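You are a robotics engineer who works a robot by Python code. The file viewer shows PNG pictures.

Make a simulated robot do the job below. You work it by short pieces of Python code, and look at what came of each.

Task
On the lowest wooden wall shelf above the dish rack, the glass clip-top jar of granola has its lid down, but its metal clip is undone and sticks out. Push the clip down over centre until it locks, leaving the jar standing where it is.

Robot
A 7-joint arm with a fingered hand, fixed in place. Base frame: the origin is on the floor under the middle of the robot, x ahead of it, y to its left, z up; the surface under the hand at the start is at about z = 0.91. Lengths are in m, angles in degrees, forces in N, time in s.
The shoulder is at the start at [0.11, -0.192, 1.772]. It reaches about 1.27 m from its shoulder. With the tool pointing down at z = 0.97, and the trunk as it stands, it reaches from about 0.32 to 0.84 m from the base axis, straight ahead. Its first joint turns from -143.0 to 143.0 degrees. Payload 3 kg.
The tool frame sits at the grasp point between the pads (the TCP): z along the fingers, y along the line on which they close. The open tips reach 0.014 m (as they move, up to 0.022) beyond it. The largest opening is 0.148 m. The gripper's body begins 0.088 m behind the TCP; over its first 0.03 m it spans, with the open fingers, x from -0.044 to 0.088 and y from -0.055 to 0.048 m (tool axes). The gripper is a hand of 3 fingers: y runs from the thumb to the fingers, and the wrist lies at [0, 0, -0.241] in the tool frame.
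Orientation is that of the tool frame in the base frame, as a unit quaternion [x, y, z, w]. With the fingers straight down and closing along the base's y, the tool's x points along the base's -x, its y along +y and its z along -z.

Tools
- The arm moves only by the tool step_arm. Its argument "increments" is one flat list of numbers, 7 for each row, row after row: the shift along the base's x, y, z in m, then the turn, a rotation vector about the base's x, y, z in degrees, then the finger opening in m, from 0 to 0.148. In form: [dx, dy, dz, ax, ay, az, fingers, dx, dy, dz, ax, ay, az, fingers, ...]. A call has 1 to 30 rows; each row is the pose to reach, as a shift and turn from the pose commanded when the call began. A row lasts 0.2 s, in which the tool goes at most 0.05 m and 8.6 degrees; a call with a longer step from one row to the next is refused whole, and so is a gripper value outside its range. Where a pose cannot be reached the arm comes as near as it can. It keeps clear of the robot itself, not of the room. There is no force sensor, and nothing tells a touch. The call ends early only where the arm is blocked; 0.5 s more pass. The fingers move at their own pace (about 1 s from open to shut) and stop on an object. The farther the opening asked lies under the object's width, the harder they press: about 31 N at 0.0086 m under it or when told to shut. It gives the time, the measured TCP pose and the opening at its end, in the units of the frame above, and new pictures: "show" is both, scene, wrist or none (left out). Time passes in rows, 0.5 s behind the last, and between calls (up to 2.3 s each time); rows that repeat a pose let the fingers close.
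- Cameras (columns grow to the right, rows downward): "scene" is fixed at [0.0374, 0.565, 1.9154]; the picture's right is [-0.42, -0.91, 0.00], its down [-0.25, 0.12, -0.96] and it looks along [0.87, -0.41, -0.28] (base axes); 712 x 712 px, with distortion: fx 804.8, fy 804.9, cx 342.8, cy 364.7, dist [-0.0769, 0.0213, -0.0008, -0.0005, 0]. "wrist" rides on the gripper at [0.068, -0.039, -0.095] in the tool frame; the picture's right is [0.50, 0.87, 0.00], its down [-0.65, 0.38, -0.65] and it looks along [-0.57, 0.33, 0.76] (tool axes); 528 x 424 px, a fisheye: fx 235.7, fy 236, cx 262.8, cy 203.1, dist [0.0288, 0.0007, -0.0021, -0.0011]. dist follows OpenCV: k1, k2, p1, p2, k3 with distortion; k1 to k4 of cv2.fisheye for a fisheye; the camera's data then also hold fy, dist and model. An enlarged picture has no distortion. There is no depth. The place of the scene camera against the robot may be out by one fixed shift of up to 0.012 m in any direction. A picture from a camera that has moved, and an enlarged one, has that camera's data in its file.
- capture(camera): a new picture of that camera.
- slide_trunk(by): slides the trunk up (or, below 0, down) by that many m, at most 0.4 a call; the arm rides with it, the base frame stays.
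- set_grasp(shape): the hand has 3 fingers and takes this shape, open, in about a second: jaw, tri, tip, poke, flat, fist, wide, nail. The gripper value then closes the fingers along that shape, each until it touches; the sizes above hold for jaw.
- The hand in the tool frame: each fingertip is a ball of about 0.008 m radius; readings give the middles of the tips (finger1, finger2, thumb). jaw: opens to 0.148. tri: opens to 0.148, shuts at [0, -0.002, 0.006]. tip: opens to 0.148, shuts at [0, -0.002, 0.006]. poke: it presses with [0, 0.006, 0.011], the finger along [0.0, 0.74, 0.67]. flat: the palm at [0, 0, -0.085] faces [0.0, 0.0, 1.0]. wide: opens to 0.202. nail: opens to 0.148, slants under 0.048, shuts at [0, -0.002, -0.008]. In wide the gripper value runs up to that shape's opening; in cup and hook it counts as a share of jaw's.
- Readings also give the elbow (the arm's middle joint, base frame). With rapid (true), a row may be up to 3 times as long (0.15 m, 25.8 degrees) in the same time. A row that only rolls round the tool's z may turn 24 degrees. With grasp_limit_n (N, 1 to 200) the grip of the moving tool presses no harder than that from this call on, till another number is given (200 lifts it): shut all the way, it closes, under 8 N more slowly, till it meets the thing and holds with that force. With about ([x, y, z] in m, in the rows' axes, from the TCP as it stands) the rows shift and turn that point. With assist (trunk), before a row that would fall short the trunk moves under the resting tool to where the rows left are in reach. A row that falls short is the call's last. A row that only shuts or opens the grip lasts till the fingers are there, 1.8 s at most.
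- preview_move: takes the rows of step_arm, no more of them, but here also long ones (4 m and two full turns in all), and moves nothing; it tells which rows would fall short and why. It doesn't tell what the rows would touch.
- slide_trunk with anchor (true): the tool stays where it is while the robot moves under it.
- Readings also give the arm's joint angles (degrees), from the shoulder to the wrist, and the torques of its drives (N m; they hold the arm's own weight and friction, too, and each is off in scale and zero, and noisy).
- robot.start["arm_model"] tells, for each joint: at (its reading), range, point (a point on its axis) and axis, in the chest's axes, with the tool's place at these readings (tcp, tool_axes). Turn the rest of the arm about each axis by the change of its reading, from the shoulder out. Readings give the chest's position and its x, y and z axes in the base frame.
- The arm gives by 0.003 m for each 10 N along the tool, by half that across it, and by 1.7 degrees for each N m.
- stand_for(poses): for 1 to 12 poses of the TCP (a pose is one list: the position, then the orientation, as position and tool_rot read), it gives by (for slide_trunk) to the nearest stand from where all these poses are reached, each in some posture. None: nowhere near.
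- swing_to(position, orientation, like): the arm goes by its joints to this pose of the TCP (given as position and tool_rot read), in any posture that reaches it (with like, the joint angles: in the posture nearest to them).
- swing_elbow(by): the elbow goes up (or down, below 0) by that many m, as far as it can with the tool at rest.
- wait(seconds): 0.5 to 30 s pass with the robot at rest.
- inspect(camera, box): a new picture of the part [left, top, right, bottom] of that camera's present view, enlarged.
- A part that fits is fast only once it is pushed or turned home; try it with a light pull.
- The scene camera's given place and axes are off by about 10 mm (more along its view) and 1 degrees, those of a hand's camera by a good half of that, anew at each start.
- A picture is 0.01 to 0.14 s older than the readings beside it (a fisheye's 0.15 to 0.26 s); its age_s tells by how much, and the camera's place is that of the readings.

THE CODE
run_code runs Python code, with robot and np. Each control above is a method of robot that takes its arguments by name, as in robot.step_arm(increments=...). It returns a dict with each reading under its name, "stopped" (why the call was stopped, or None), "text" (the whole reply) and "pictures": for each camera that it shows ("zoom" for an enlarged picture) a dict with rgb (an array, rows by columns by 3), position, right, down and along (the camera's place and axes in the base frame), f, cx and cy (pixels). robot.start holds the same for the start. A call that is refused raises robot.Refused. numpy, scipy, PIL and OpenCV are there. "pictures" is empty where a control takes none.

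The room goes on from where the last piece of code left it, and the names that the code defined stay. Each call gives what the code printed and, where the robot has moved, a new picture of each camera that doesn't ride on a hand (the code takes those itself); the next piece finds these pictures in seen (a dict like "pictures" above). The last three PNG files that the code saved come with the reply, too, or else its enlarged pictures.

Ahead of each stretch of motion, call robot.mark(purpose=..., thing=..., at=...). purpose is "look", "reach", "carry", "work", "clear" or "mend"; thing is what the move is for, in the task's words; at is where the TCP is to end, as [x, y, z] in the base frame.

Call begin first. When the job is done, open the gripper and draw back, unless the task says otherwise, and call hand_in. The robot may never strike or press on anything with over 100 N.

Request:
begin()

```text
The code runs in /workdir/runs/start0.
time_s: 0.0
position: [0.8022, -0.2101, 1.1987]
tool_rot: [0.0, 1.0, 0.001, -0.001]
width: 0.1482
shape: jaw
fingertips: [[0.071, 0.0409, 0.0058], [-0.0707, 0.0412, 0.0056], [0.0001, -0.0823, 0.0059]]
joint angles: [-39.7, 14.3, 35.7, 14.9, 51.8, -39.4, -83.1]
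joint torques: [0.36, 16.97, 6.88, 2.3, -0.14, 0.27, -0.05]
elbow: [0.5446, -0.2389, 1.4467]
trunk travel left (down, up): [-0.89, 0.0]
chest position: [0.0029, -0.0025, 1.6868]
chest axes: [[1.0, 0.0, -0.0019], [0.0, 1.0, 0.0013], [0.0019, -0.0013, 1.0]]
at 0 s; pictures: scene
```

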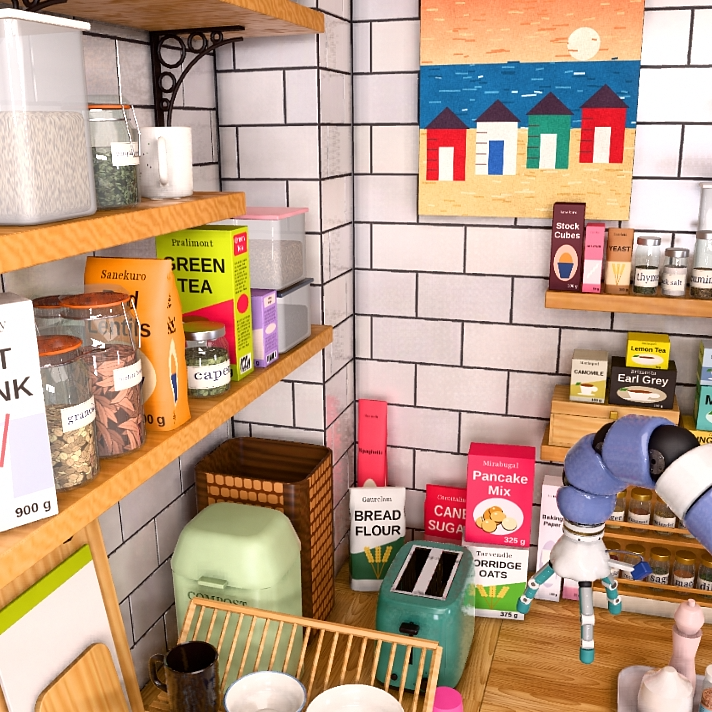

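```python
import numpy as np, cv2, json
from PIL import Image
print({k:v for k,v in robot.start.items() if k not in('pictures','text')})
for k,p in robot.start['pictures'].items(): print(k,{a:b for a,b in p.items() if a!='rgb'})
r=robot.inspect(camera='scene',box=[0,290,200,510])
z=r['pictures']['zoom']; print({a:b for a,b in z.items() if a!='rgb'}, z['rgb'].shape)
Image.fromarray(z['rgb']).save('z1.png')
r=robot.inspect(camera='scene',box=[20,320,140,440])
z2=r['pictures']['zoom'];Image.fromarray(z2['rgb']).save('z2.png')
r=robot.capture(camera='wrist')
w=r['pictures']['wrist']; print({a:b for a,b in w.items() if a!='rgb'})
Image.fromarray(w['rgb']).save('w.png')
```

```text
{'stopped': None, 'time_s': 0.0, 'position': [0.8022, -0.2101, 1.1987], 'tool_rot': [0.0, 1.0, 0.001, -0.001], 'width': 0.1482, 'shape': 'jaw', 'fingertips': [[0.071, 0.0409, 0.0058], [-0.0707, 0.0412, 0.0056], [0.0001, -0.0823, 0.0059]], 'joint angles': [-39.7, 14.3, 35.7, 14.9, 51.8, -39.4, -83.1], 'joint torques': [0.36, 16.97, 6.88, 2.3, -0.14, 0.27, -0.05], 'elbow': [0.5446, -0.2389, 1.4467], 'trunk travel left (down, up)': [-0.89, 0.0], 'chest position': [0.0029, -0.0025, 1.6868], 'chest axes': [[1.0, 0.0, -0.0019], [0.0, 1.0, 0.0013], [0.0019, -0.0013, 1.0]], 'arm_model': {'at': [-39.73, 14.34, 35.7, 14.94, 51.8, -39.37, -83.05], 'range': [[-141.0, 141.0], [-24.0, 37.0], [-36.0, 36.0], [-17.0, 37.0], [-164.0, 164.0], [-39.0, 39.0], [-172.0, 172.0]], 'point': [[0.1067, -0.1898, 0.0855], [0.1516, -0.1531, -0.1463], [0.2571, -0.1261, -0.2516], [0.5403, -0.238, -0.2373], [0.6098, -0.2294, -0.1997], [0.7968, -0.2067, -0.2443], [0.797, -0.2068, -0.3043]], 'axis': [[0.0019, -0.0013, -1.0], [1.9176, -2.3071, 0.0065], [-1.1222, -0.9366, -1.3651], [-1.1784, -2.6305, 2.7735], [0.8743, 0.1074, 0.4733],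 [0.3628, -2.978, 0.0053], [0.0027, -0.0015, -1.0]], 'slides': [False, False, False, False, False, False, False], 'tcp': [0.7975, -0.2071, -0.485], 'tool_axes': [[-1.0, 0.0, -0.0027], [0.0, 1.0, -0.0015], [0.0027, -0.0015, -1.0]]}}
scene {'position': array([0.0374, 0.565 , 1.9154]), 'right': array([-0.4228, -0.9062,  0.    ]), 'down': array([-0.2514,  0.1173, -0.9608]), 'along': array([ 0.8707, -0.4062, -0.2774]), 'f': 804.8, 'cx': 342.8, 'cy': 364.7, 'fy': 804.9, 'dist': array([-0.0769,  0.0213, -0.0008, -0.0005,  0.    ]), 'model': 'radial', 'age_s': 0.1}
wrist {'position': array([ 0.7336, -0.2487,  1.2945]), 'right': array([-5.013e-01,  8.653e-01,  7.000e-04]), 'down': array([0.6548, 0.3788, 0.6541]), 'along': array([ 0.5657,  0.3283, -0.7565]), 'f': 235.7, 'cx': 262.8, 'cy': 203.1, 'fy': 236.0, 'dist': array([ 0.0288,  0.0007, -0.0021, -0.0011]), 'model': 'fisheye', 'age_s': 0.206}
{'position': array([0.0374, 0.565 , 1.9154]), 'right': array([-0.4228, -0.9062,  0.    ]), 'down': array([-0.2514,  0.1173, -0.9608]), 'along': array([ 0.8707, -0.4062, -0.2774]), 'f': 2565.8, 'cx': 1139.3, 'cy': 240.9, 'age_s': 0.1} (712, 712, 3)
{'position': array([ 0.7336, -0.2487,  1.2945]), 'right': array([-5.013e-01,  8.653e-01,  7.000e-04]), 'down': array([0.6548, 0.3788, 0.6541]), 'along': array([ 0.5657,  0.3283, -0.7565]), 'f': 235.7, 'cx': 262.8, 'cy': 203.1, 'fy': 236.0, 'dist': array([ 0.0288,  0.0007, -0.0021, -0.0011]), 'model': 'fisheye', 'age_s': 0.206}
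at 0 s; pictures: z1.png, z2.png, w.png
```

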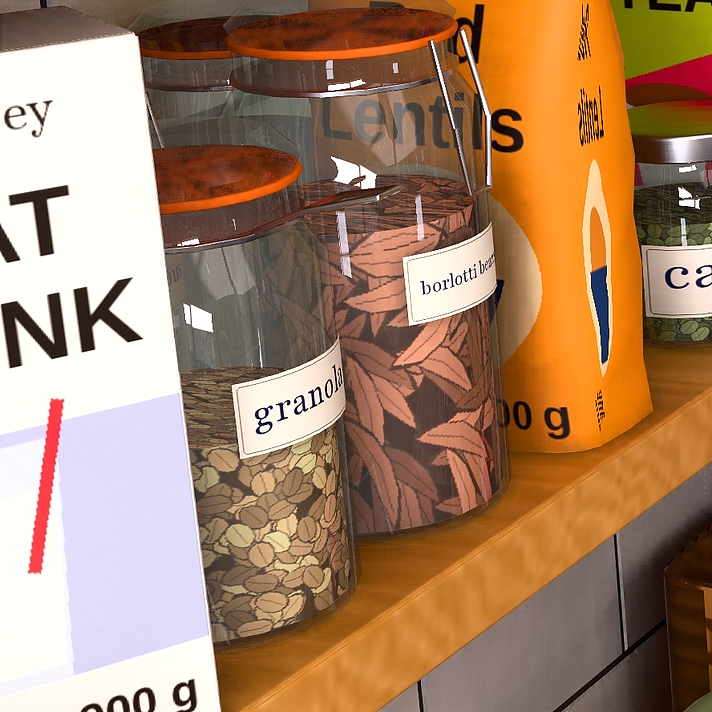

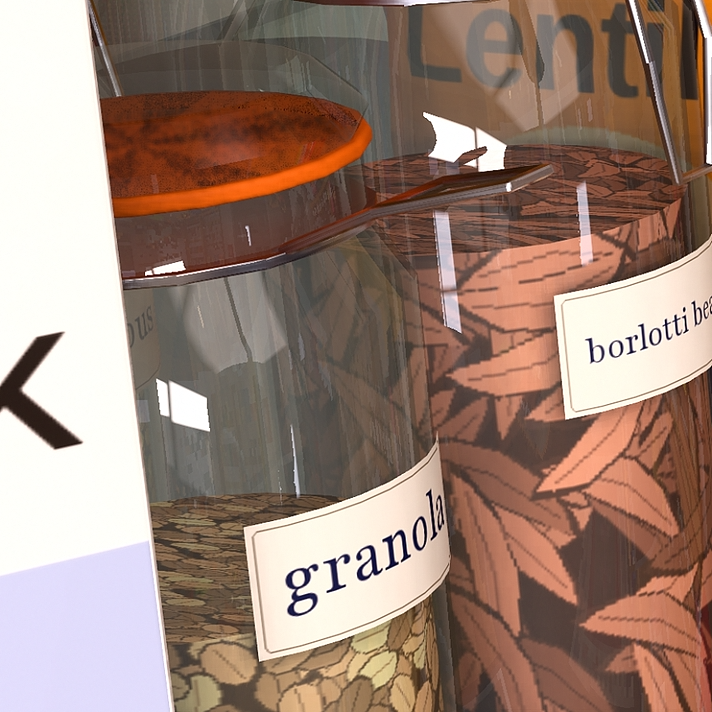

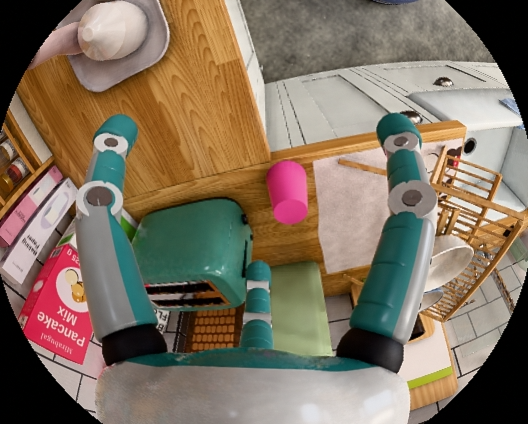

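```python
S=robot.start['pictures']['scene']
def ray(c,u,v):
    if c.get('model')=='radial':
        K=np.array([[c['f'],0,c['cx']],[0,c['fy'],c['cy']],[0,0,1]])
        x,y=cv2.undistortPoints(np.array([[[u,v]]],float),K,np.array(c['dist']))[0,0]
    elif c.get('model')=='fisheye':
        K=np.array([[c['f'],0,c['cx']],[0,c['fy'],c['cy']],[0,0,1]])
        xd=(u-c['cx'])/c['f']; yd=(v-c['cy'])/c['fy']; td=np.hypot(xd,yd); t=td; k=c['dist']
        for _ in range(20): t=td/(1+k[0]*t**2+k[1]*t**4+k[2]*t**6+k[3]*t**8)
        d=np.sin(t)*(xd*c['right']+yd*c['down'])/max(td,1e-9)+np.cos(t)*c['along']
        return d/np.linalg.norm(d)
    else:
        x=(u-c['cx'])/c['f']; y=(v-c['cy'])/c['f']
    d=x*c['right']+y*c['down']+c['along']; return d/np.linalg.norm(d)
def proj(c,P):
    d=np.array(P,float)-c['position']; x,y,z=d@c['right'],d@c['down'],d@c['along']
    if c.get('model')=='fisheye':
        r=np.hypot(x,y); t=np.arctan2(r,z); k=c['dist']; td=t*(1+k[0]*t**2+k[1]*t**4+k[2]*t**6+k[3]*t**8)
        return np.array([c['cx']+c['f']*td*x/r,c['cy']+c['fy']*td*y/r])
    x/=z;y/=z
    if c.get('model')=='radial':
        k1,k2,p1,p2,k3=c['dist']; r2=x*x+y*y; s=1+k1*r2+k2*r2*r2
        x,y=x*s+2*p1*x*y+p2*(r2+2*x*x),y*s+p1*(r2+2*y*y)+2*p2*x*y
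    return np.array([c['cx']+c['f']*x,c['cy']+c.get('fy',c['f'])*y])
def hit(c,u,v,ax,val):
    d=ray(c,u,v); return c['position']+d*(val-c['position'][ax])/d[ax]
for z in [1.5,1.55,1.6,1.65]:
    print(z,[hit(S,u,v,2,z).round(3) for u,v in [(0,555),(160,442),(332,326),(97,480),(60,492)]])
print('counter',[hit(S,u,v,2,0.91).round(3) for u,v in [(352,588),(540,600),(700,617),(320,625),(140,690)]])
Image.fromarray(S['rgb']).resize((1424,1424),Image.LANCZOS).save('s.png')
r=robot.inspect(camera='scene',box=[0,200,360,560]);Image.fromarray(r['pictures']['zoom']['rgb']).save('z1.png')
r=robot.inspect(camera='scene',box=[60,285,160,385]);Image.fromarray(r['pictures']['zoom']['rgb']).save('z2.png')
print(robot.start['text'] if 'text' in robot.start else '')
```

```text
1.5 [array([0.848, 0.577, 1.5  ]), array([1.096, 0.354, 1.5  ]), array([ 1.634, -0.153,  1.5  ]), array([1.   , 0.455, 1.5  ]), array([0.982, 0.502, 1.5  ])]
1.55 [array([0.751, 0.576, 1.55 ]), array([0.968, 0.379, 1.55 ]), array([ 1.442, -0.067,  1.55 ]), array([0.884, 0.468, 1.55 ]), array([0.868, 0.509, 1.55 ])]
1.6 [array([0.653, 0.574, 1.6  ]), array([0.841, 0.405, 1.6  ]), array([1.249, 0.02 , 1.6  ]), array([0.768, 0.482, 1.6  ]), array([0.755, 0.517, 1.6  ])]
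1.65 [array([0.556, 0.573, 1.65 ]), array([0.713, 0.43 , 1.65 ]), array([1.057, 0.106, 1.65 ]), array([0.652, 0.495, 1.65 ]), array([0.641, 0.525, 1.65 ])]
counter [array([ 1.503, -0.142,  0.91 ]), array([ 1.275, -0.502,  0.91 ]), array([ 1.064, -0.774,  0.91 ]), array([ 1.4  , -0.017,  0.91 ]), array([1.346, 0.377, 0.91 ])]
time_s: 0.0
position: [0.8022, -0.2101, 1.1987]
tool_rot: [0.0, 1.0, 0.001, -0.001]
width: 0.1482
shape: jaw
fingertips: [[0.071, 0.0409, 0.0058], [-0.0707, 0.0412, 0.0056], [0.0001, -0.0823, 0.0059]]
joint angles: [-39.7, 14.3, 35.7, 14.9, 51.8, -39.4, -83.1]
joint torques: [0.36, 16.97, 6.88, 2.3, -0.14, 0.27, -0.05]
elbow: [0.5446, -0.2389, 1.4467]
trunk travel left (down, up): [-0.89, 0.0]
chest position: [0.0029, -0.0025, 1.6868]
chest axes: [[1.0, 0.0, -0.0019], [0.0, 1.0, 0.0013], [0.0019, -0.0013, 1.0]]
at 0 s; pictures: s.png, z1.png, z2.png
```

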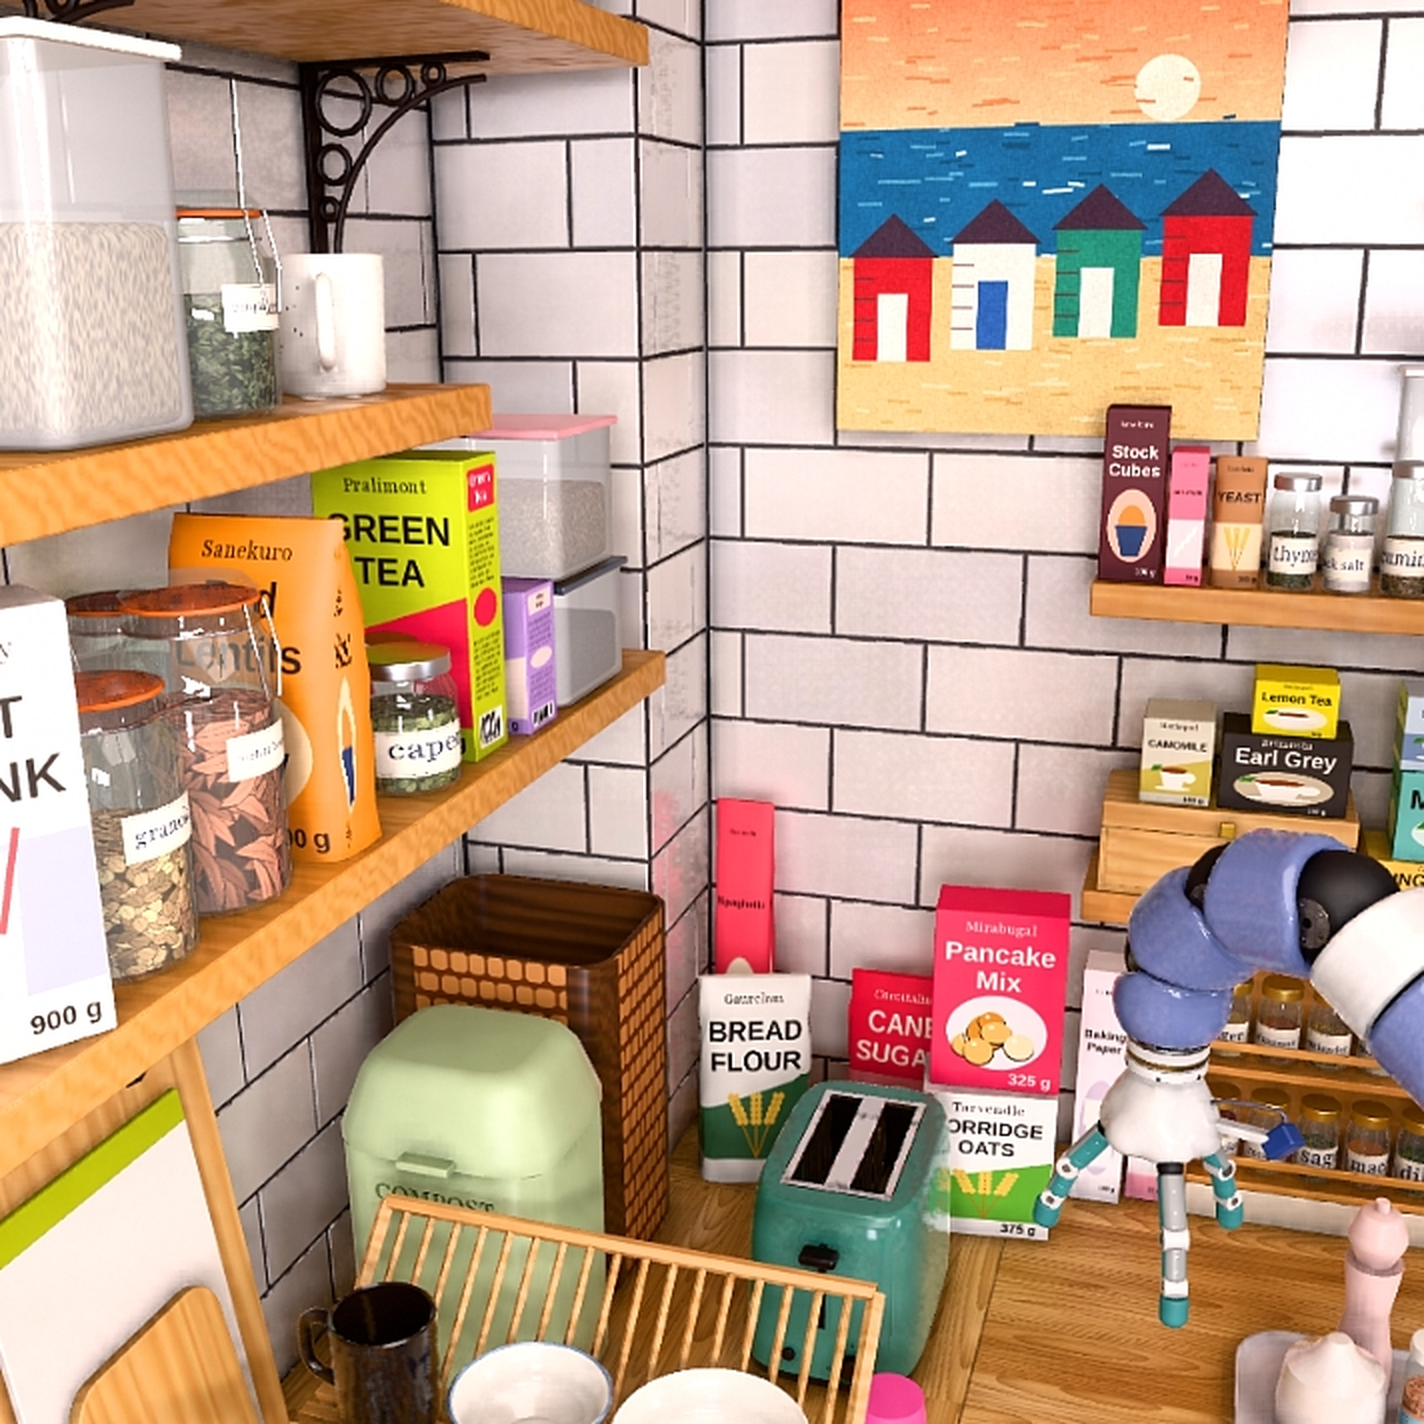

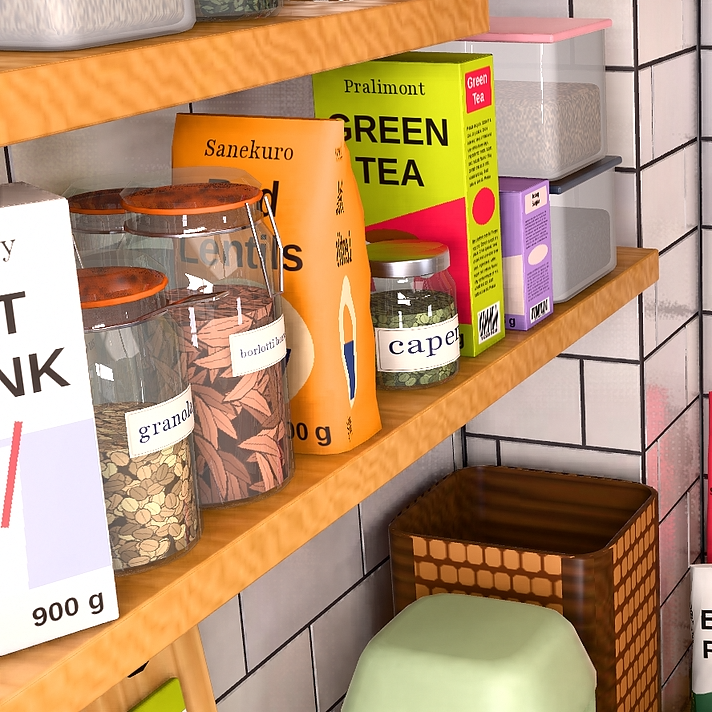

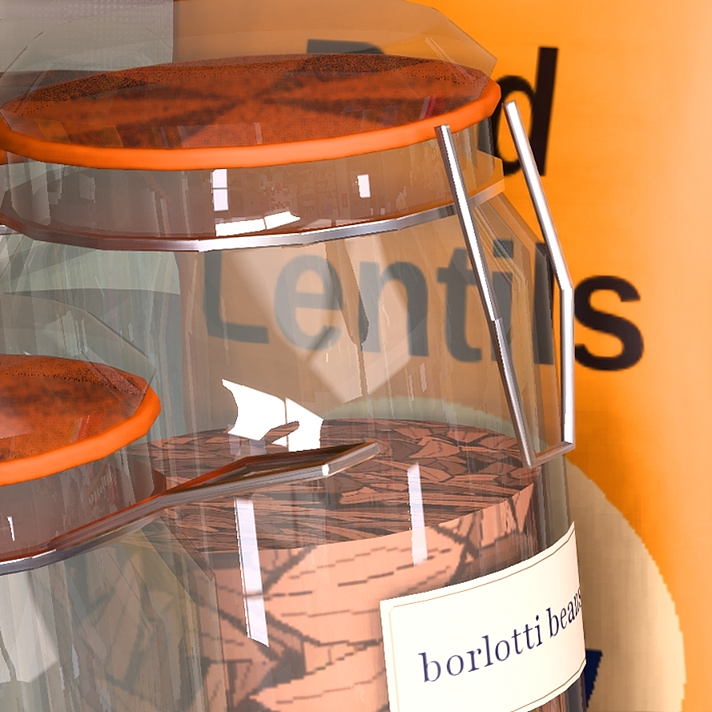

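```python
from scipy.spatial.transform import Rotation as R
W0=w
st=robot.start; R0=R.from_quat(st['tool_rot']); p0=np.array(st['position'])
for f in st['fingertips']:
    P=p0+R0.apply(f); print(P.round(3),proj(S,P).round(1),proj(W0,P).round(1))
print('counter edge',[hit(W0,u,v,2,0.91).round(3) for u,v in [(272,163),(465,128),(228,10)]])
r=robot.inspect(camera='scene',box=[500,540,660,700]);Zh=r['pictures']['zoom'];Image.fromarray(Zh['rgb']).save('z1.png')
for f in st['fingertips']:
    P=p0+R0.apply(f); print(proj(Zh,P).round(1))
r=robot.inspect(camera='scene',box=[0,380,380,712]);Zc=r['pictures']['zoom'];Image.fromarray(Zc['rgb']).save('z2.png')
Image.fromarray(W0['rgb']).resize((1584,1272),Image.LANCZOS).save('w.png')
```

```text
[ 0.731 -0.169  1.193] [608.7 674.6] [402.4 127.6]
[ 0.873 -0.169  1.193] [544.7 622.4] [261.7 272.7]
[ 0.802 -0.292  1.193] [637.7 625.7] [119.7 127.1]
counter edge [array([ 0.926, -0.117,  0.91 ]), array([0.621, 0.186, 0.91 ]), array([ 0.727, -0.31 ,  0.91 ])]
[481.6 593.8]
[197.7 359.6]
[605.2 380.4]
at 0 s; pictures: z1.png, z2.png, w.png
```

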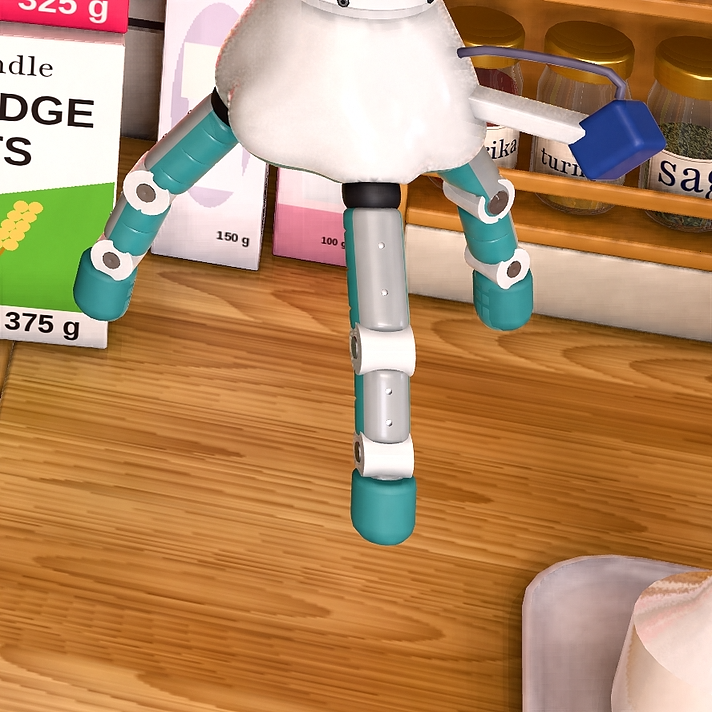

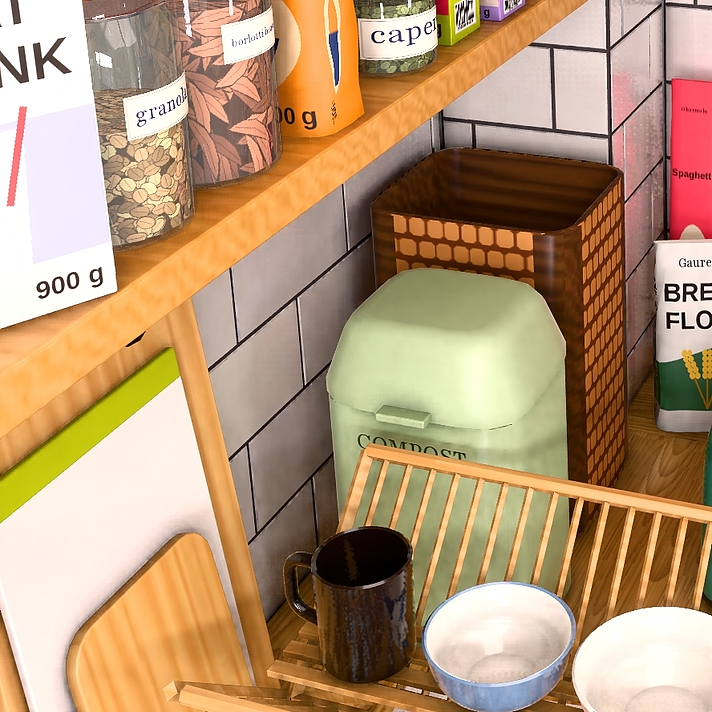

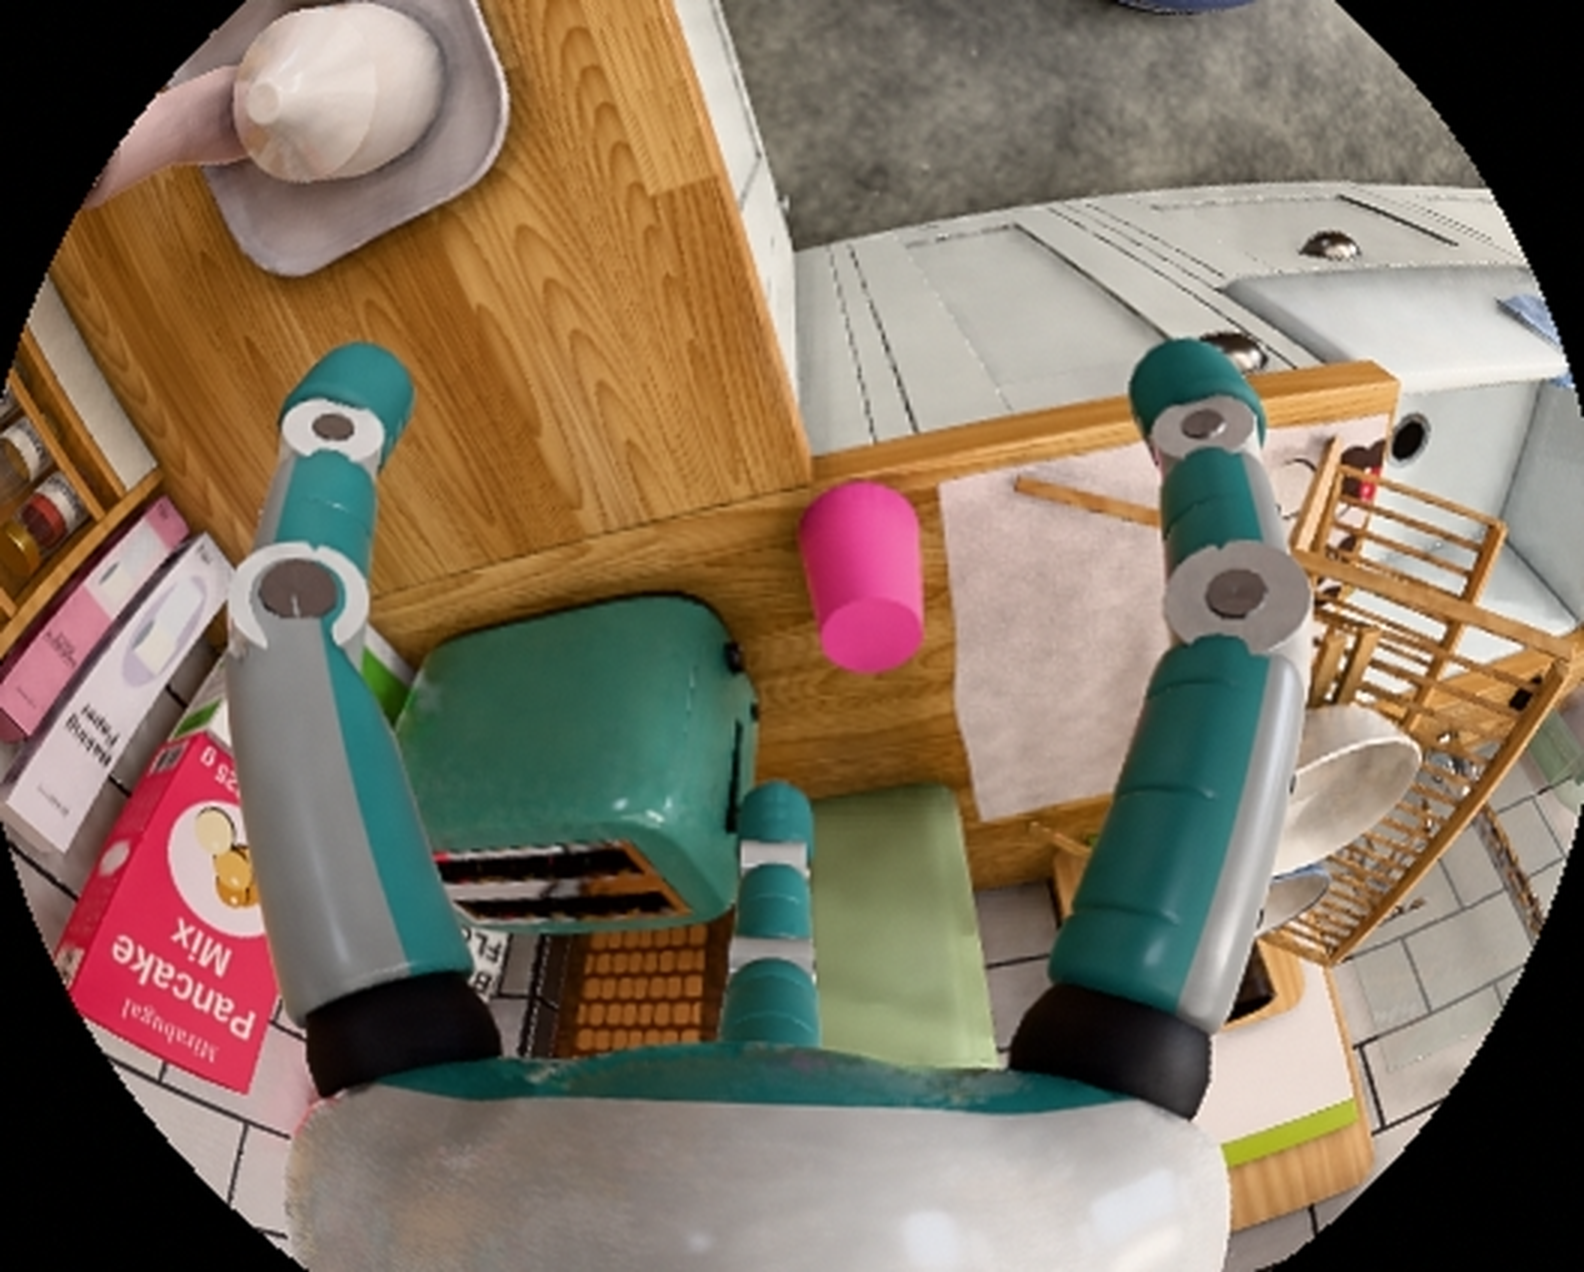

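```python
from scipy.optimize import least_squares
n=np.array([1,1,0])/2**.5; t=np.array([1,-1,0])/2**.5; up=np.array([0,0,1.])
def ntz(P): P=np.array(P); return np.array([P@n,P@t,P[2]])
def xyz(a): return a[0]*n+a[1]*t+a[2]*up
print('wall',ntz(hit(W0,1010/3,886/3,2,0.91)))
def corr(c,x):
    c=dict(c); Q=R.from_rotvec(x[:3])
    for k in('right','down','along'): c[k]=Q.apply(c[k])
    c['position']=c['position']+x[3:6]; return c
tips=[p0+R0.apply(f) for f in st['fingertips']]
obs=[(384,517),(102,297),(504,305)]
lines=[(t,(0,555),(332,326)),(up,(351,0),(355,400)),(up,(319,30),(324,320)),(n,(419,216),(629,219)),(t,(0,229),(245,193)),(up,(644,0),(629,219))]
def res(x):
    c=corr(Zh,x); s=corr(S,x)
    r=[(proj(c,P)-o)/8 for P,o in zip(tips,obs)]
    l=[]
    for d,a,b in lines:
        m=np.cross(ray(s,*a),ray(s,*b)); m/=np.linalg.norm(m); l.append(m@d/0.006)
    return np.concatenate(r+[l,x[:3]/0.017,x[3:]/0.01])
o=least_squares(res,np.zeros(6)); xs=o.x; print(np.degrees(xs[:3]),xs[3:],res(xs).round(1))
Sc=corr(S,xs)
print('wall scene',ntz(hit(corr(Zc,xs),270,615,2,0.91)))
def hitn(c,u,v,val):
    d=ray(c,u,v); return c['position']+d*(val-c['position']@n)/(d@n)
for nn in [0.9,0.95,1.0]:
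    print(nn,[ntz(hitn(Sc,u,v,nn)).round(3) for u,v in [(0,555),(160,442),(332,326),(0,229),(245,193)]], 'clip',ntz(hitn(Sc,108,349,nn-0.03)).round(3))
```

```text
wall [1.16864251 0.63225418 0.91      ]
[ 0.58790113 -0.56817869 -1.87171629] [-0.01190593 -0.00015306 -0.01461046] [ 0.1 -0.1  0.2  0.3 -0.1  0.3  0.4  0.1  0.4 -1.4 -1.5  0.2  0.6 -0.6
 -1.9 -1.2 -0.  -1.5]
wall scene [1.18710865 0.70643905 0.91      ]
0.9 [array([0.9  , 0.113, 1.555]), array([0.9  , 0.388, 1.559]), array([0.9  , 1.013, 1.558]), array([0.9  , 0.166, 1.832]), array([0.9  , 0.654, 1.828])] clip [0.87  0.261 1.706]
0.95 [array([0.95 , 0.165, 1.52 ]), array([0.95 , 0.467, 1.524]), array([0.95 , 1.158, 1.522]), array([0.95 , 0.223, 1.825]), array([0.95 , 0.761, 1.82 ])] clip [0.92  0.331 1.685]
1.0 [array([1.   , 0.216, 1.484]), array([1.   , 0.547, 1.488]), array([1.   , 1.302, 1.487]), array([1.   , 0.28 , 1.818]), array([1.   , 0.869, 1.813])] clip [0.97  0.402 1.664]
at 0 s; pictures: none, as the robot has not moved
```

```python
def Rtool(pitch=0,roll=0,yaw=0):
    base=R.from_matrix(np.column_stack([t,-up,n]))
    return R.from_rotvec(up*np.radians(yaw))*R.from_rotvec(t*np.radians(pitch))*base*R.from_rotvec([0,0,np.radians(roll)])
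def ease(N):
    s=np.linspace(0,1,N+1); v=np.minimum(1,np.minimum(s[1:]-0.5/N,1-s[1:]+0.5/N)/0.18); return np.cumsum(v)/v.sum()
def rows_to(pa,Ra,pb,Rb,N,g,mid=None,longway=False):
    rv=(Rb*Ra.inv()).as_rotvec()
    if longway: a=np.linalg.norm(rv); rv=rv/a*(a-2*np.pi)
    out=[]
    for s in ease(N):
        P=pa+(pb-pa)*s if mid is None else (1-s)**2*pa+2*s*(1-s)*mid+s*s*pb
        out+=list(P-pa)+list(np.degrees(rv*s))+[g]
    return [float(x) for x in out]
pS=xyz([0.79,0.34,1.70]); RS=Rtool()
print(pS,RS.as_quat(),np.degrees((RS*R0.inv()).magnitude()))
rw=rows_to(p0,R0,pS,RS,24,0.148)
print(robot.preview_move(increments=rw)['text'])
print(robot.stand_for(poses=[list(pS)+list(RS.as_quat()),list(xyz([0.95,0.36,1.68]))+list(RS.as_quat()),list(xyz([0.99,0.36,1.6]))+list(RS.as_quat())])['text'])
```

```text
[0.79903066 0.31819805 1.7       ] [ 0.65328148 -0.27059805  0.27059805 -0.65328148] 148.710274038791
every row is in reach
fingertips at the last pose, as now bent (base frame): [[0.852, 0.274, 1.66], [0.751, 0.374, 1.66], [0.802, 0.324, 1.783]]
by: 0.0
at 0 s; pictures: scene
```

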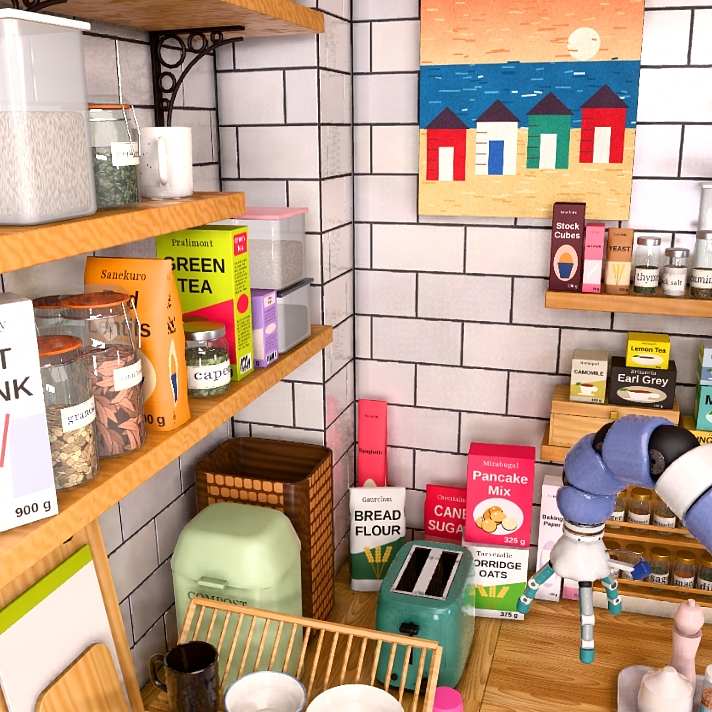

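```python
robot.mark(purpose='reach',thing='metal clip of the granola jar',at=[float(x) for x in pS])
r=robot.set_grasp(shape='poke'); print(r['text'])
G=0.148
pa=np.array(r['position']); Ra=R.from_quat(r['tool_rot'])
rw=rows_to(p0,R0,pS,RS,24,G)
r=robot.step_arm(increments=rw,show='both'); print(r['text'])
r1=r; W1=robot.capture(camera='wrist')['pictures']['wrist']
Image.fromarray(W1['rgb']).resize((1584,1272),Image.LANCZOS).save('w.png')
```

```text
time_s: 1.6
position: [0.8022, -0.2096, 1.1986]
tool_rot: [0.0, 1.0, 0.001, -0.001]
width: 0.0
shape: poke
fingertips: [[0.0151, 0.0082, -0.0309], [-0.0145, 0.0082, -0.0285], [-0.0005, 0.0027, 0.0053]]
joint angles: [-39.7, 14.4, 35.7, 14.9, 51.8, -39.4, -83.1]
joint torques: [0.45, 17.02, 6.97, 2.51, -0.13, 0.27, -0.07]
elbow: [0.5428, -0.2391, 1.4478]
trunk travel left (down, up): [-0.89, 0.0]
chest position: [0.0029, -0.0025, 1.6868]
chest axes: [[1.0, 0.0, -0.0019], [0.0, 1.0, 0.0013], [0.0019, -0.0013, 1.0]]
time_s: 7.6
position: [0.7965, 0.3199, 1.7002]
tool_rot: [-0.653, 0.27, -0.271, 0.654]
width: 0.0
shape: poke
fingertips: [[0.0159, 0.0092, -0.0325], [-0.0161, 0.0091, -0.0321], [-0.0007, 0.0003, 0.0057]]
joint angles: [-51.3, 16.7, 30.5, 26.2, 45.1, -20.0, -161.4]
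joint torques: [-0.1, 20.79, 3.49, 1.16, -0.54, 0.95, -0.06]
elbow: [0.5209, -0.0465, 1.5056]
joints allow a turn about the tool's z of: [360.0, -10.0]
trunk travel left (down, up): [-0.89, 0.0]
chest position: [0.0022, 0.0005, 1.6761]
chest axes: [[1.0, 0.0, -0.0016], [0.0, 1.0, 0.0004], [0.0016, -0.0004, 1.0]]
at 8 s; pictures: scene, w.png
```

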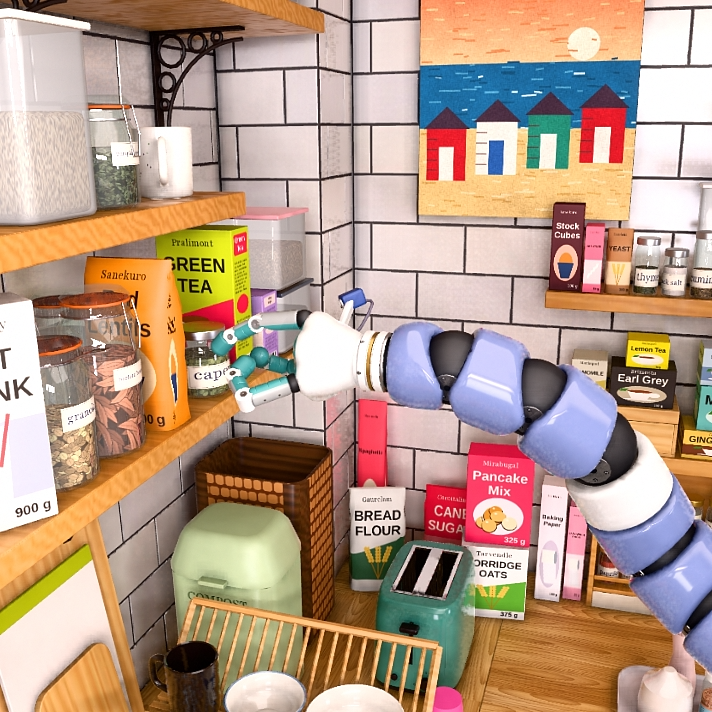

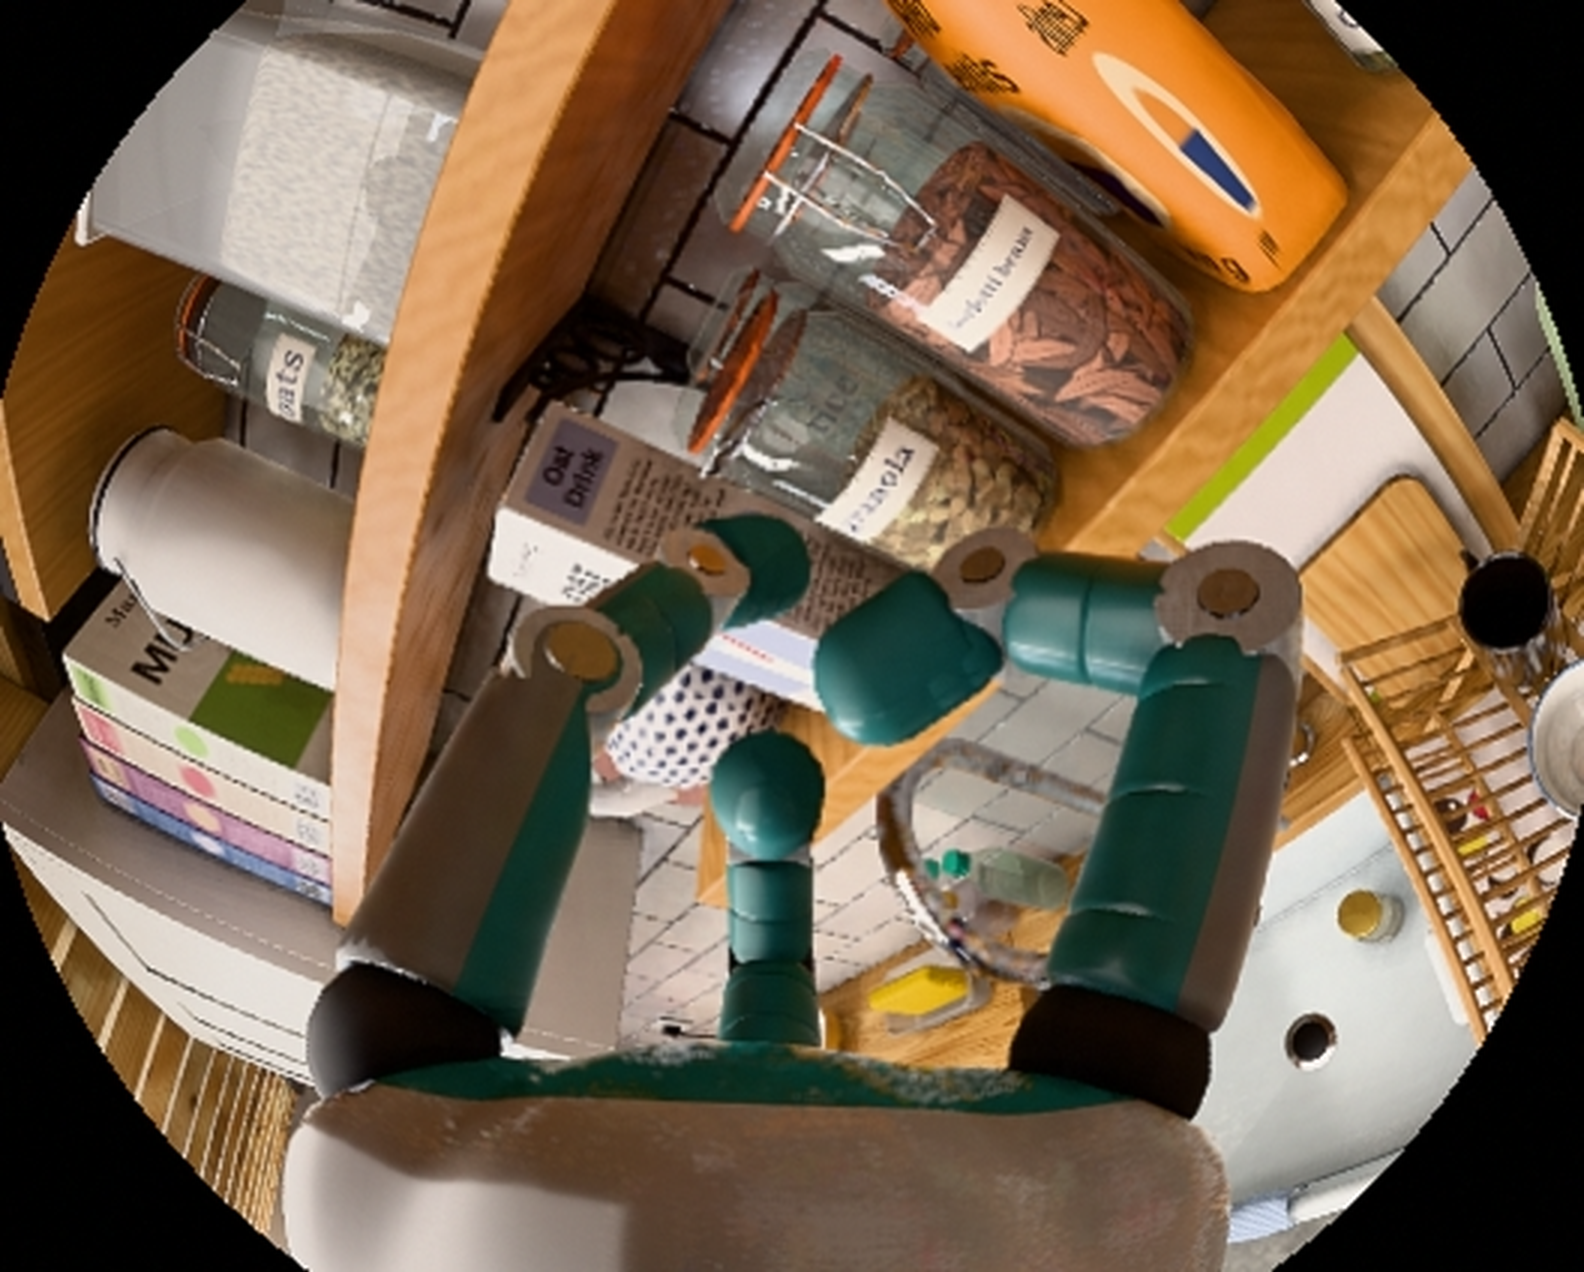

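```python
def zoom(cam,box,name):
    z=robot.inspect(camera=cam,box=box)['pictures']['zoom']; Image.fromarray(z['rgb']).save(name); print(name,z['rgb'].shape,{a:(np.round(b,4) if not isinstance(b,str) else b) for a,b in z.items() if a!='rgb'}); return z
A1=zoom('wrist',[205,75,315,185],'z1.png')
A2=zoom('wrist',[215,5,405,195],'z2.png')
B1=zoom('scene',[195,290,325,420],'z3.png')
print(ntz(r1['position']),ntz(W1['position']))
```

```text
z1.png (528, 528, 3) {'position': array([0.7767, 0.2055, 1.7408]), 'right': array([ 0.3539, -0.3527, -0.8662]), 'down': array([-0.9253,  0.0026, -0.3791]), 'along': array([ 0.136 ,  0.9357, -0.3255]), 'f': np.float64(990.8), 'cx': np.float64(277.6), 'cy': np.float64(603.8), 'age_s': np.float64(0.202)}
z2.png (528, 528, 3) {'position': array([0.7767, 0.2055, 1.7408]), 'right': array([ 0.3539, -0.3527, -0.8662]), 'down': array([-0.9253,  0.0026, -0.3791]), 'along': array([ 0.136 ,  0.9357, -0.3255]), 'f': np.float64(422.7), 'cx': np.float64(124.9), 'cy': np.float64(542.5), 'age_s': np.float64(0.202)}
z3.png (712, 712, 3) {'position': array([0.0374, 0.565 , 1.9154]), 'right': array([-0.4228, -0.9062,  0.    ]), 'down': array([-0.2514,  0.1173, -0.9608]), 'along': array([ 0.8707, -0.4062, -0.2774]), 'f': np.float64(4393.1), 'cx': np.float64(809.2), 'cy': np.float64(409.0), 'age_s': np.float64(0.128)}
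[0.78941401 0.33700709 1.7002    ] [0.69452028 0.40389939 1.7408    ]
at 8 s; pictures: z1.png, z2.png, z3.png
```

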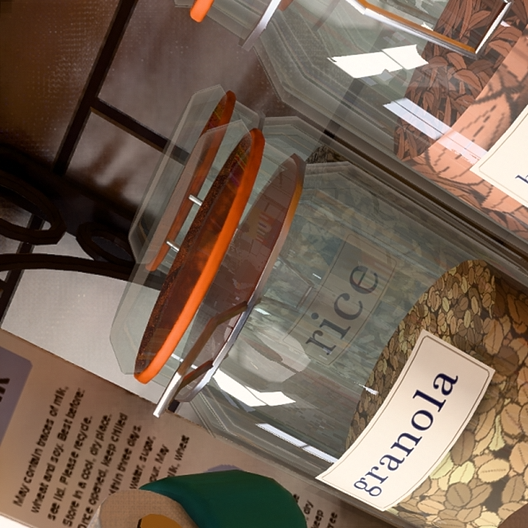

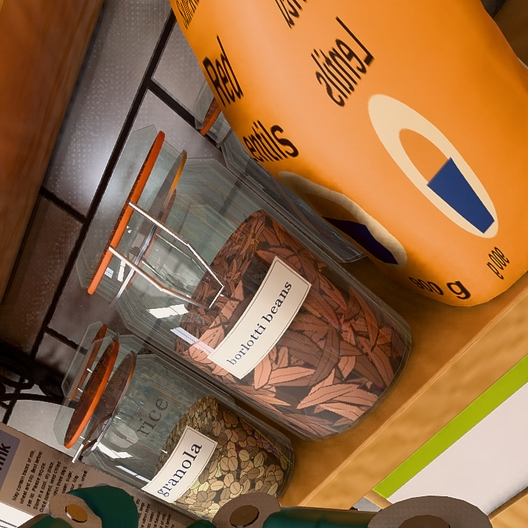

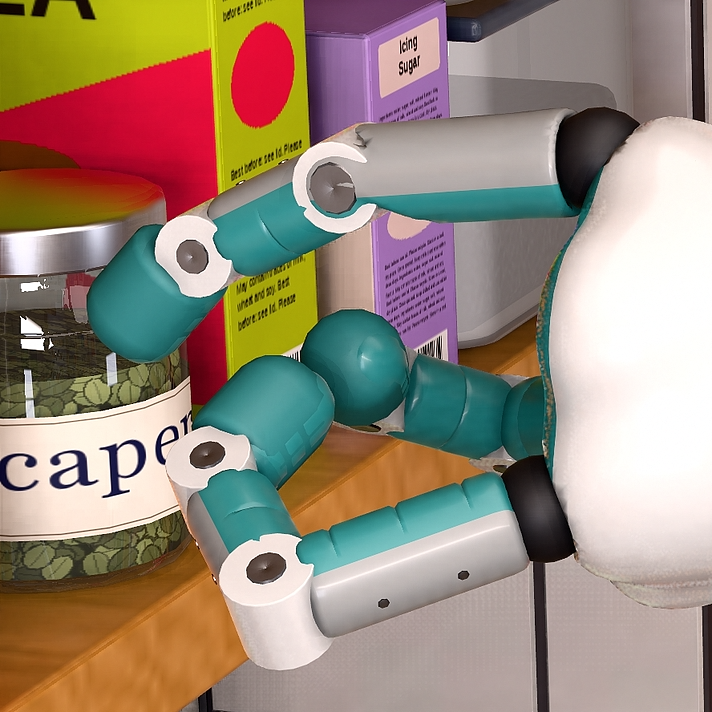

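```python
A3=zoom('wrist',[222,118,268,164],'z1.png')
Image.fromarray(A3['rgb']).resize((1056,1056),Image.LANCZOS).save('z1.png')
B2=zoom('scene',[60,325,120,385],'z2.png')
B3=zoom('scene',[30,285,160,415],'z3.png')
```

```text
z1.png (528, 528, 3) {'position': array([0.7767, 0.2055, 1.7408]), 'right': array([ 0.3539, -0.3527, -0.8662]), 'down': array([-0.9253,  0.0026, -0.3791]), 'along': array([ 0.136 ,  0.9357, -0.3255]), 'f': np.float64(1969.7), 'cx': np.float64(420.1), 'cy': np.float64(801.9), 'age_s': np.float64(0.202)}
z2.png (712, 712, 3) {'position': array([0.0374, 0.565 , 1.9154]), 'right': array([-0.4228, -0.9062,  0.    ]), 'down': array([-0.2514,  0.1173, -0.9608]), 'along': array([ 0.8707, -0.4062, -0.2774]), 'f': np.float64(9347.7), 'cx': np.float64(3313.9), 'cy': np.float64(468.4), 'age_s': np.float64(0.128)}
z3.png (712, 712, 3) {'position': array([0.0374, 0.565 , 1.9154]), 'right': array([-0.4228, -0.9062,  0.    ]), 'down': array([-0.2514,  0.1173, -0.9608]), 'along': array([ 0.8707, -0.4062, -0.2774]), 'f': np.float64(4310.6), 'cx': np.float64(1694.6), 'cy': np.float64(435.0), 'age_s': np.float64(0.128)}
at 8 s; pictures: z1.png, z2.png, z3.png
```

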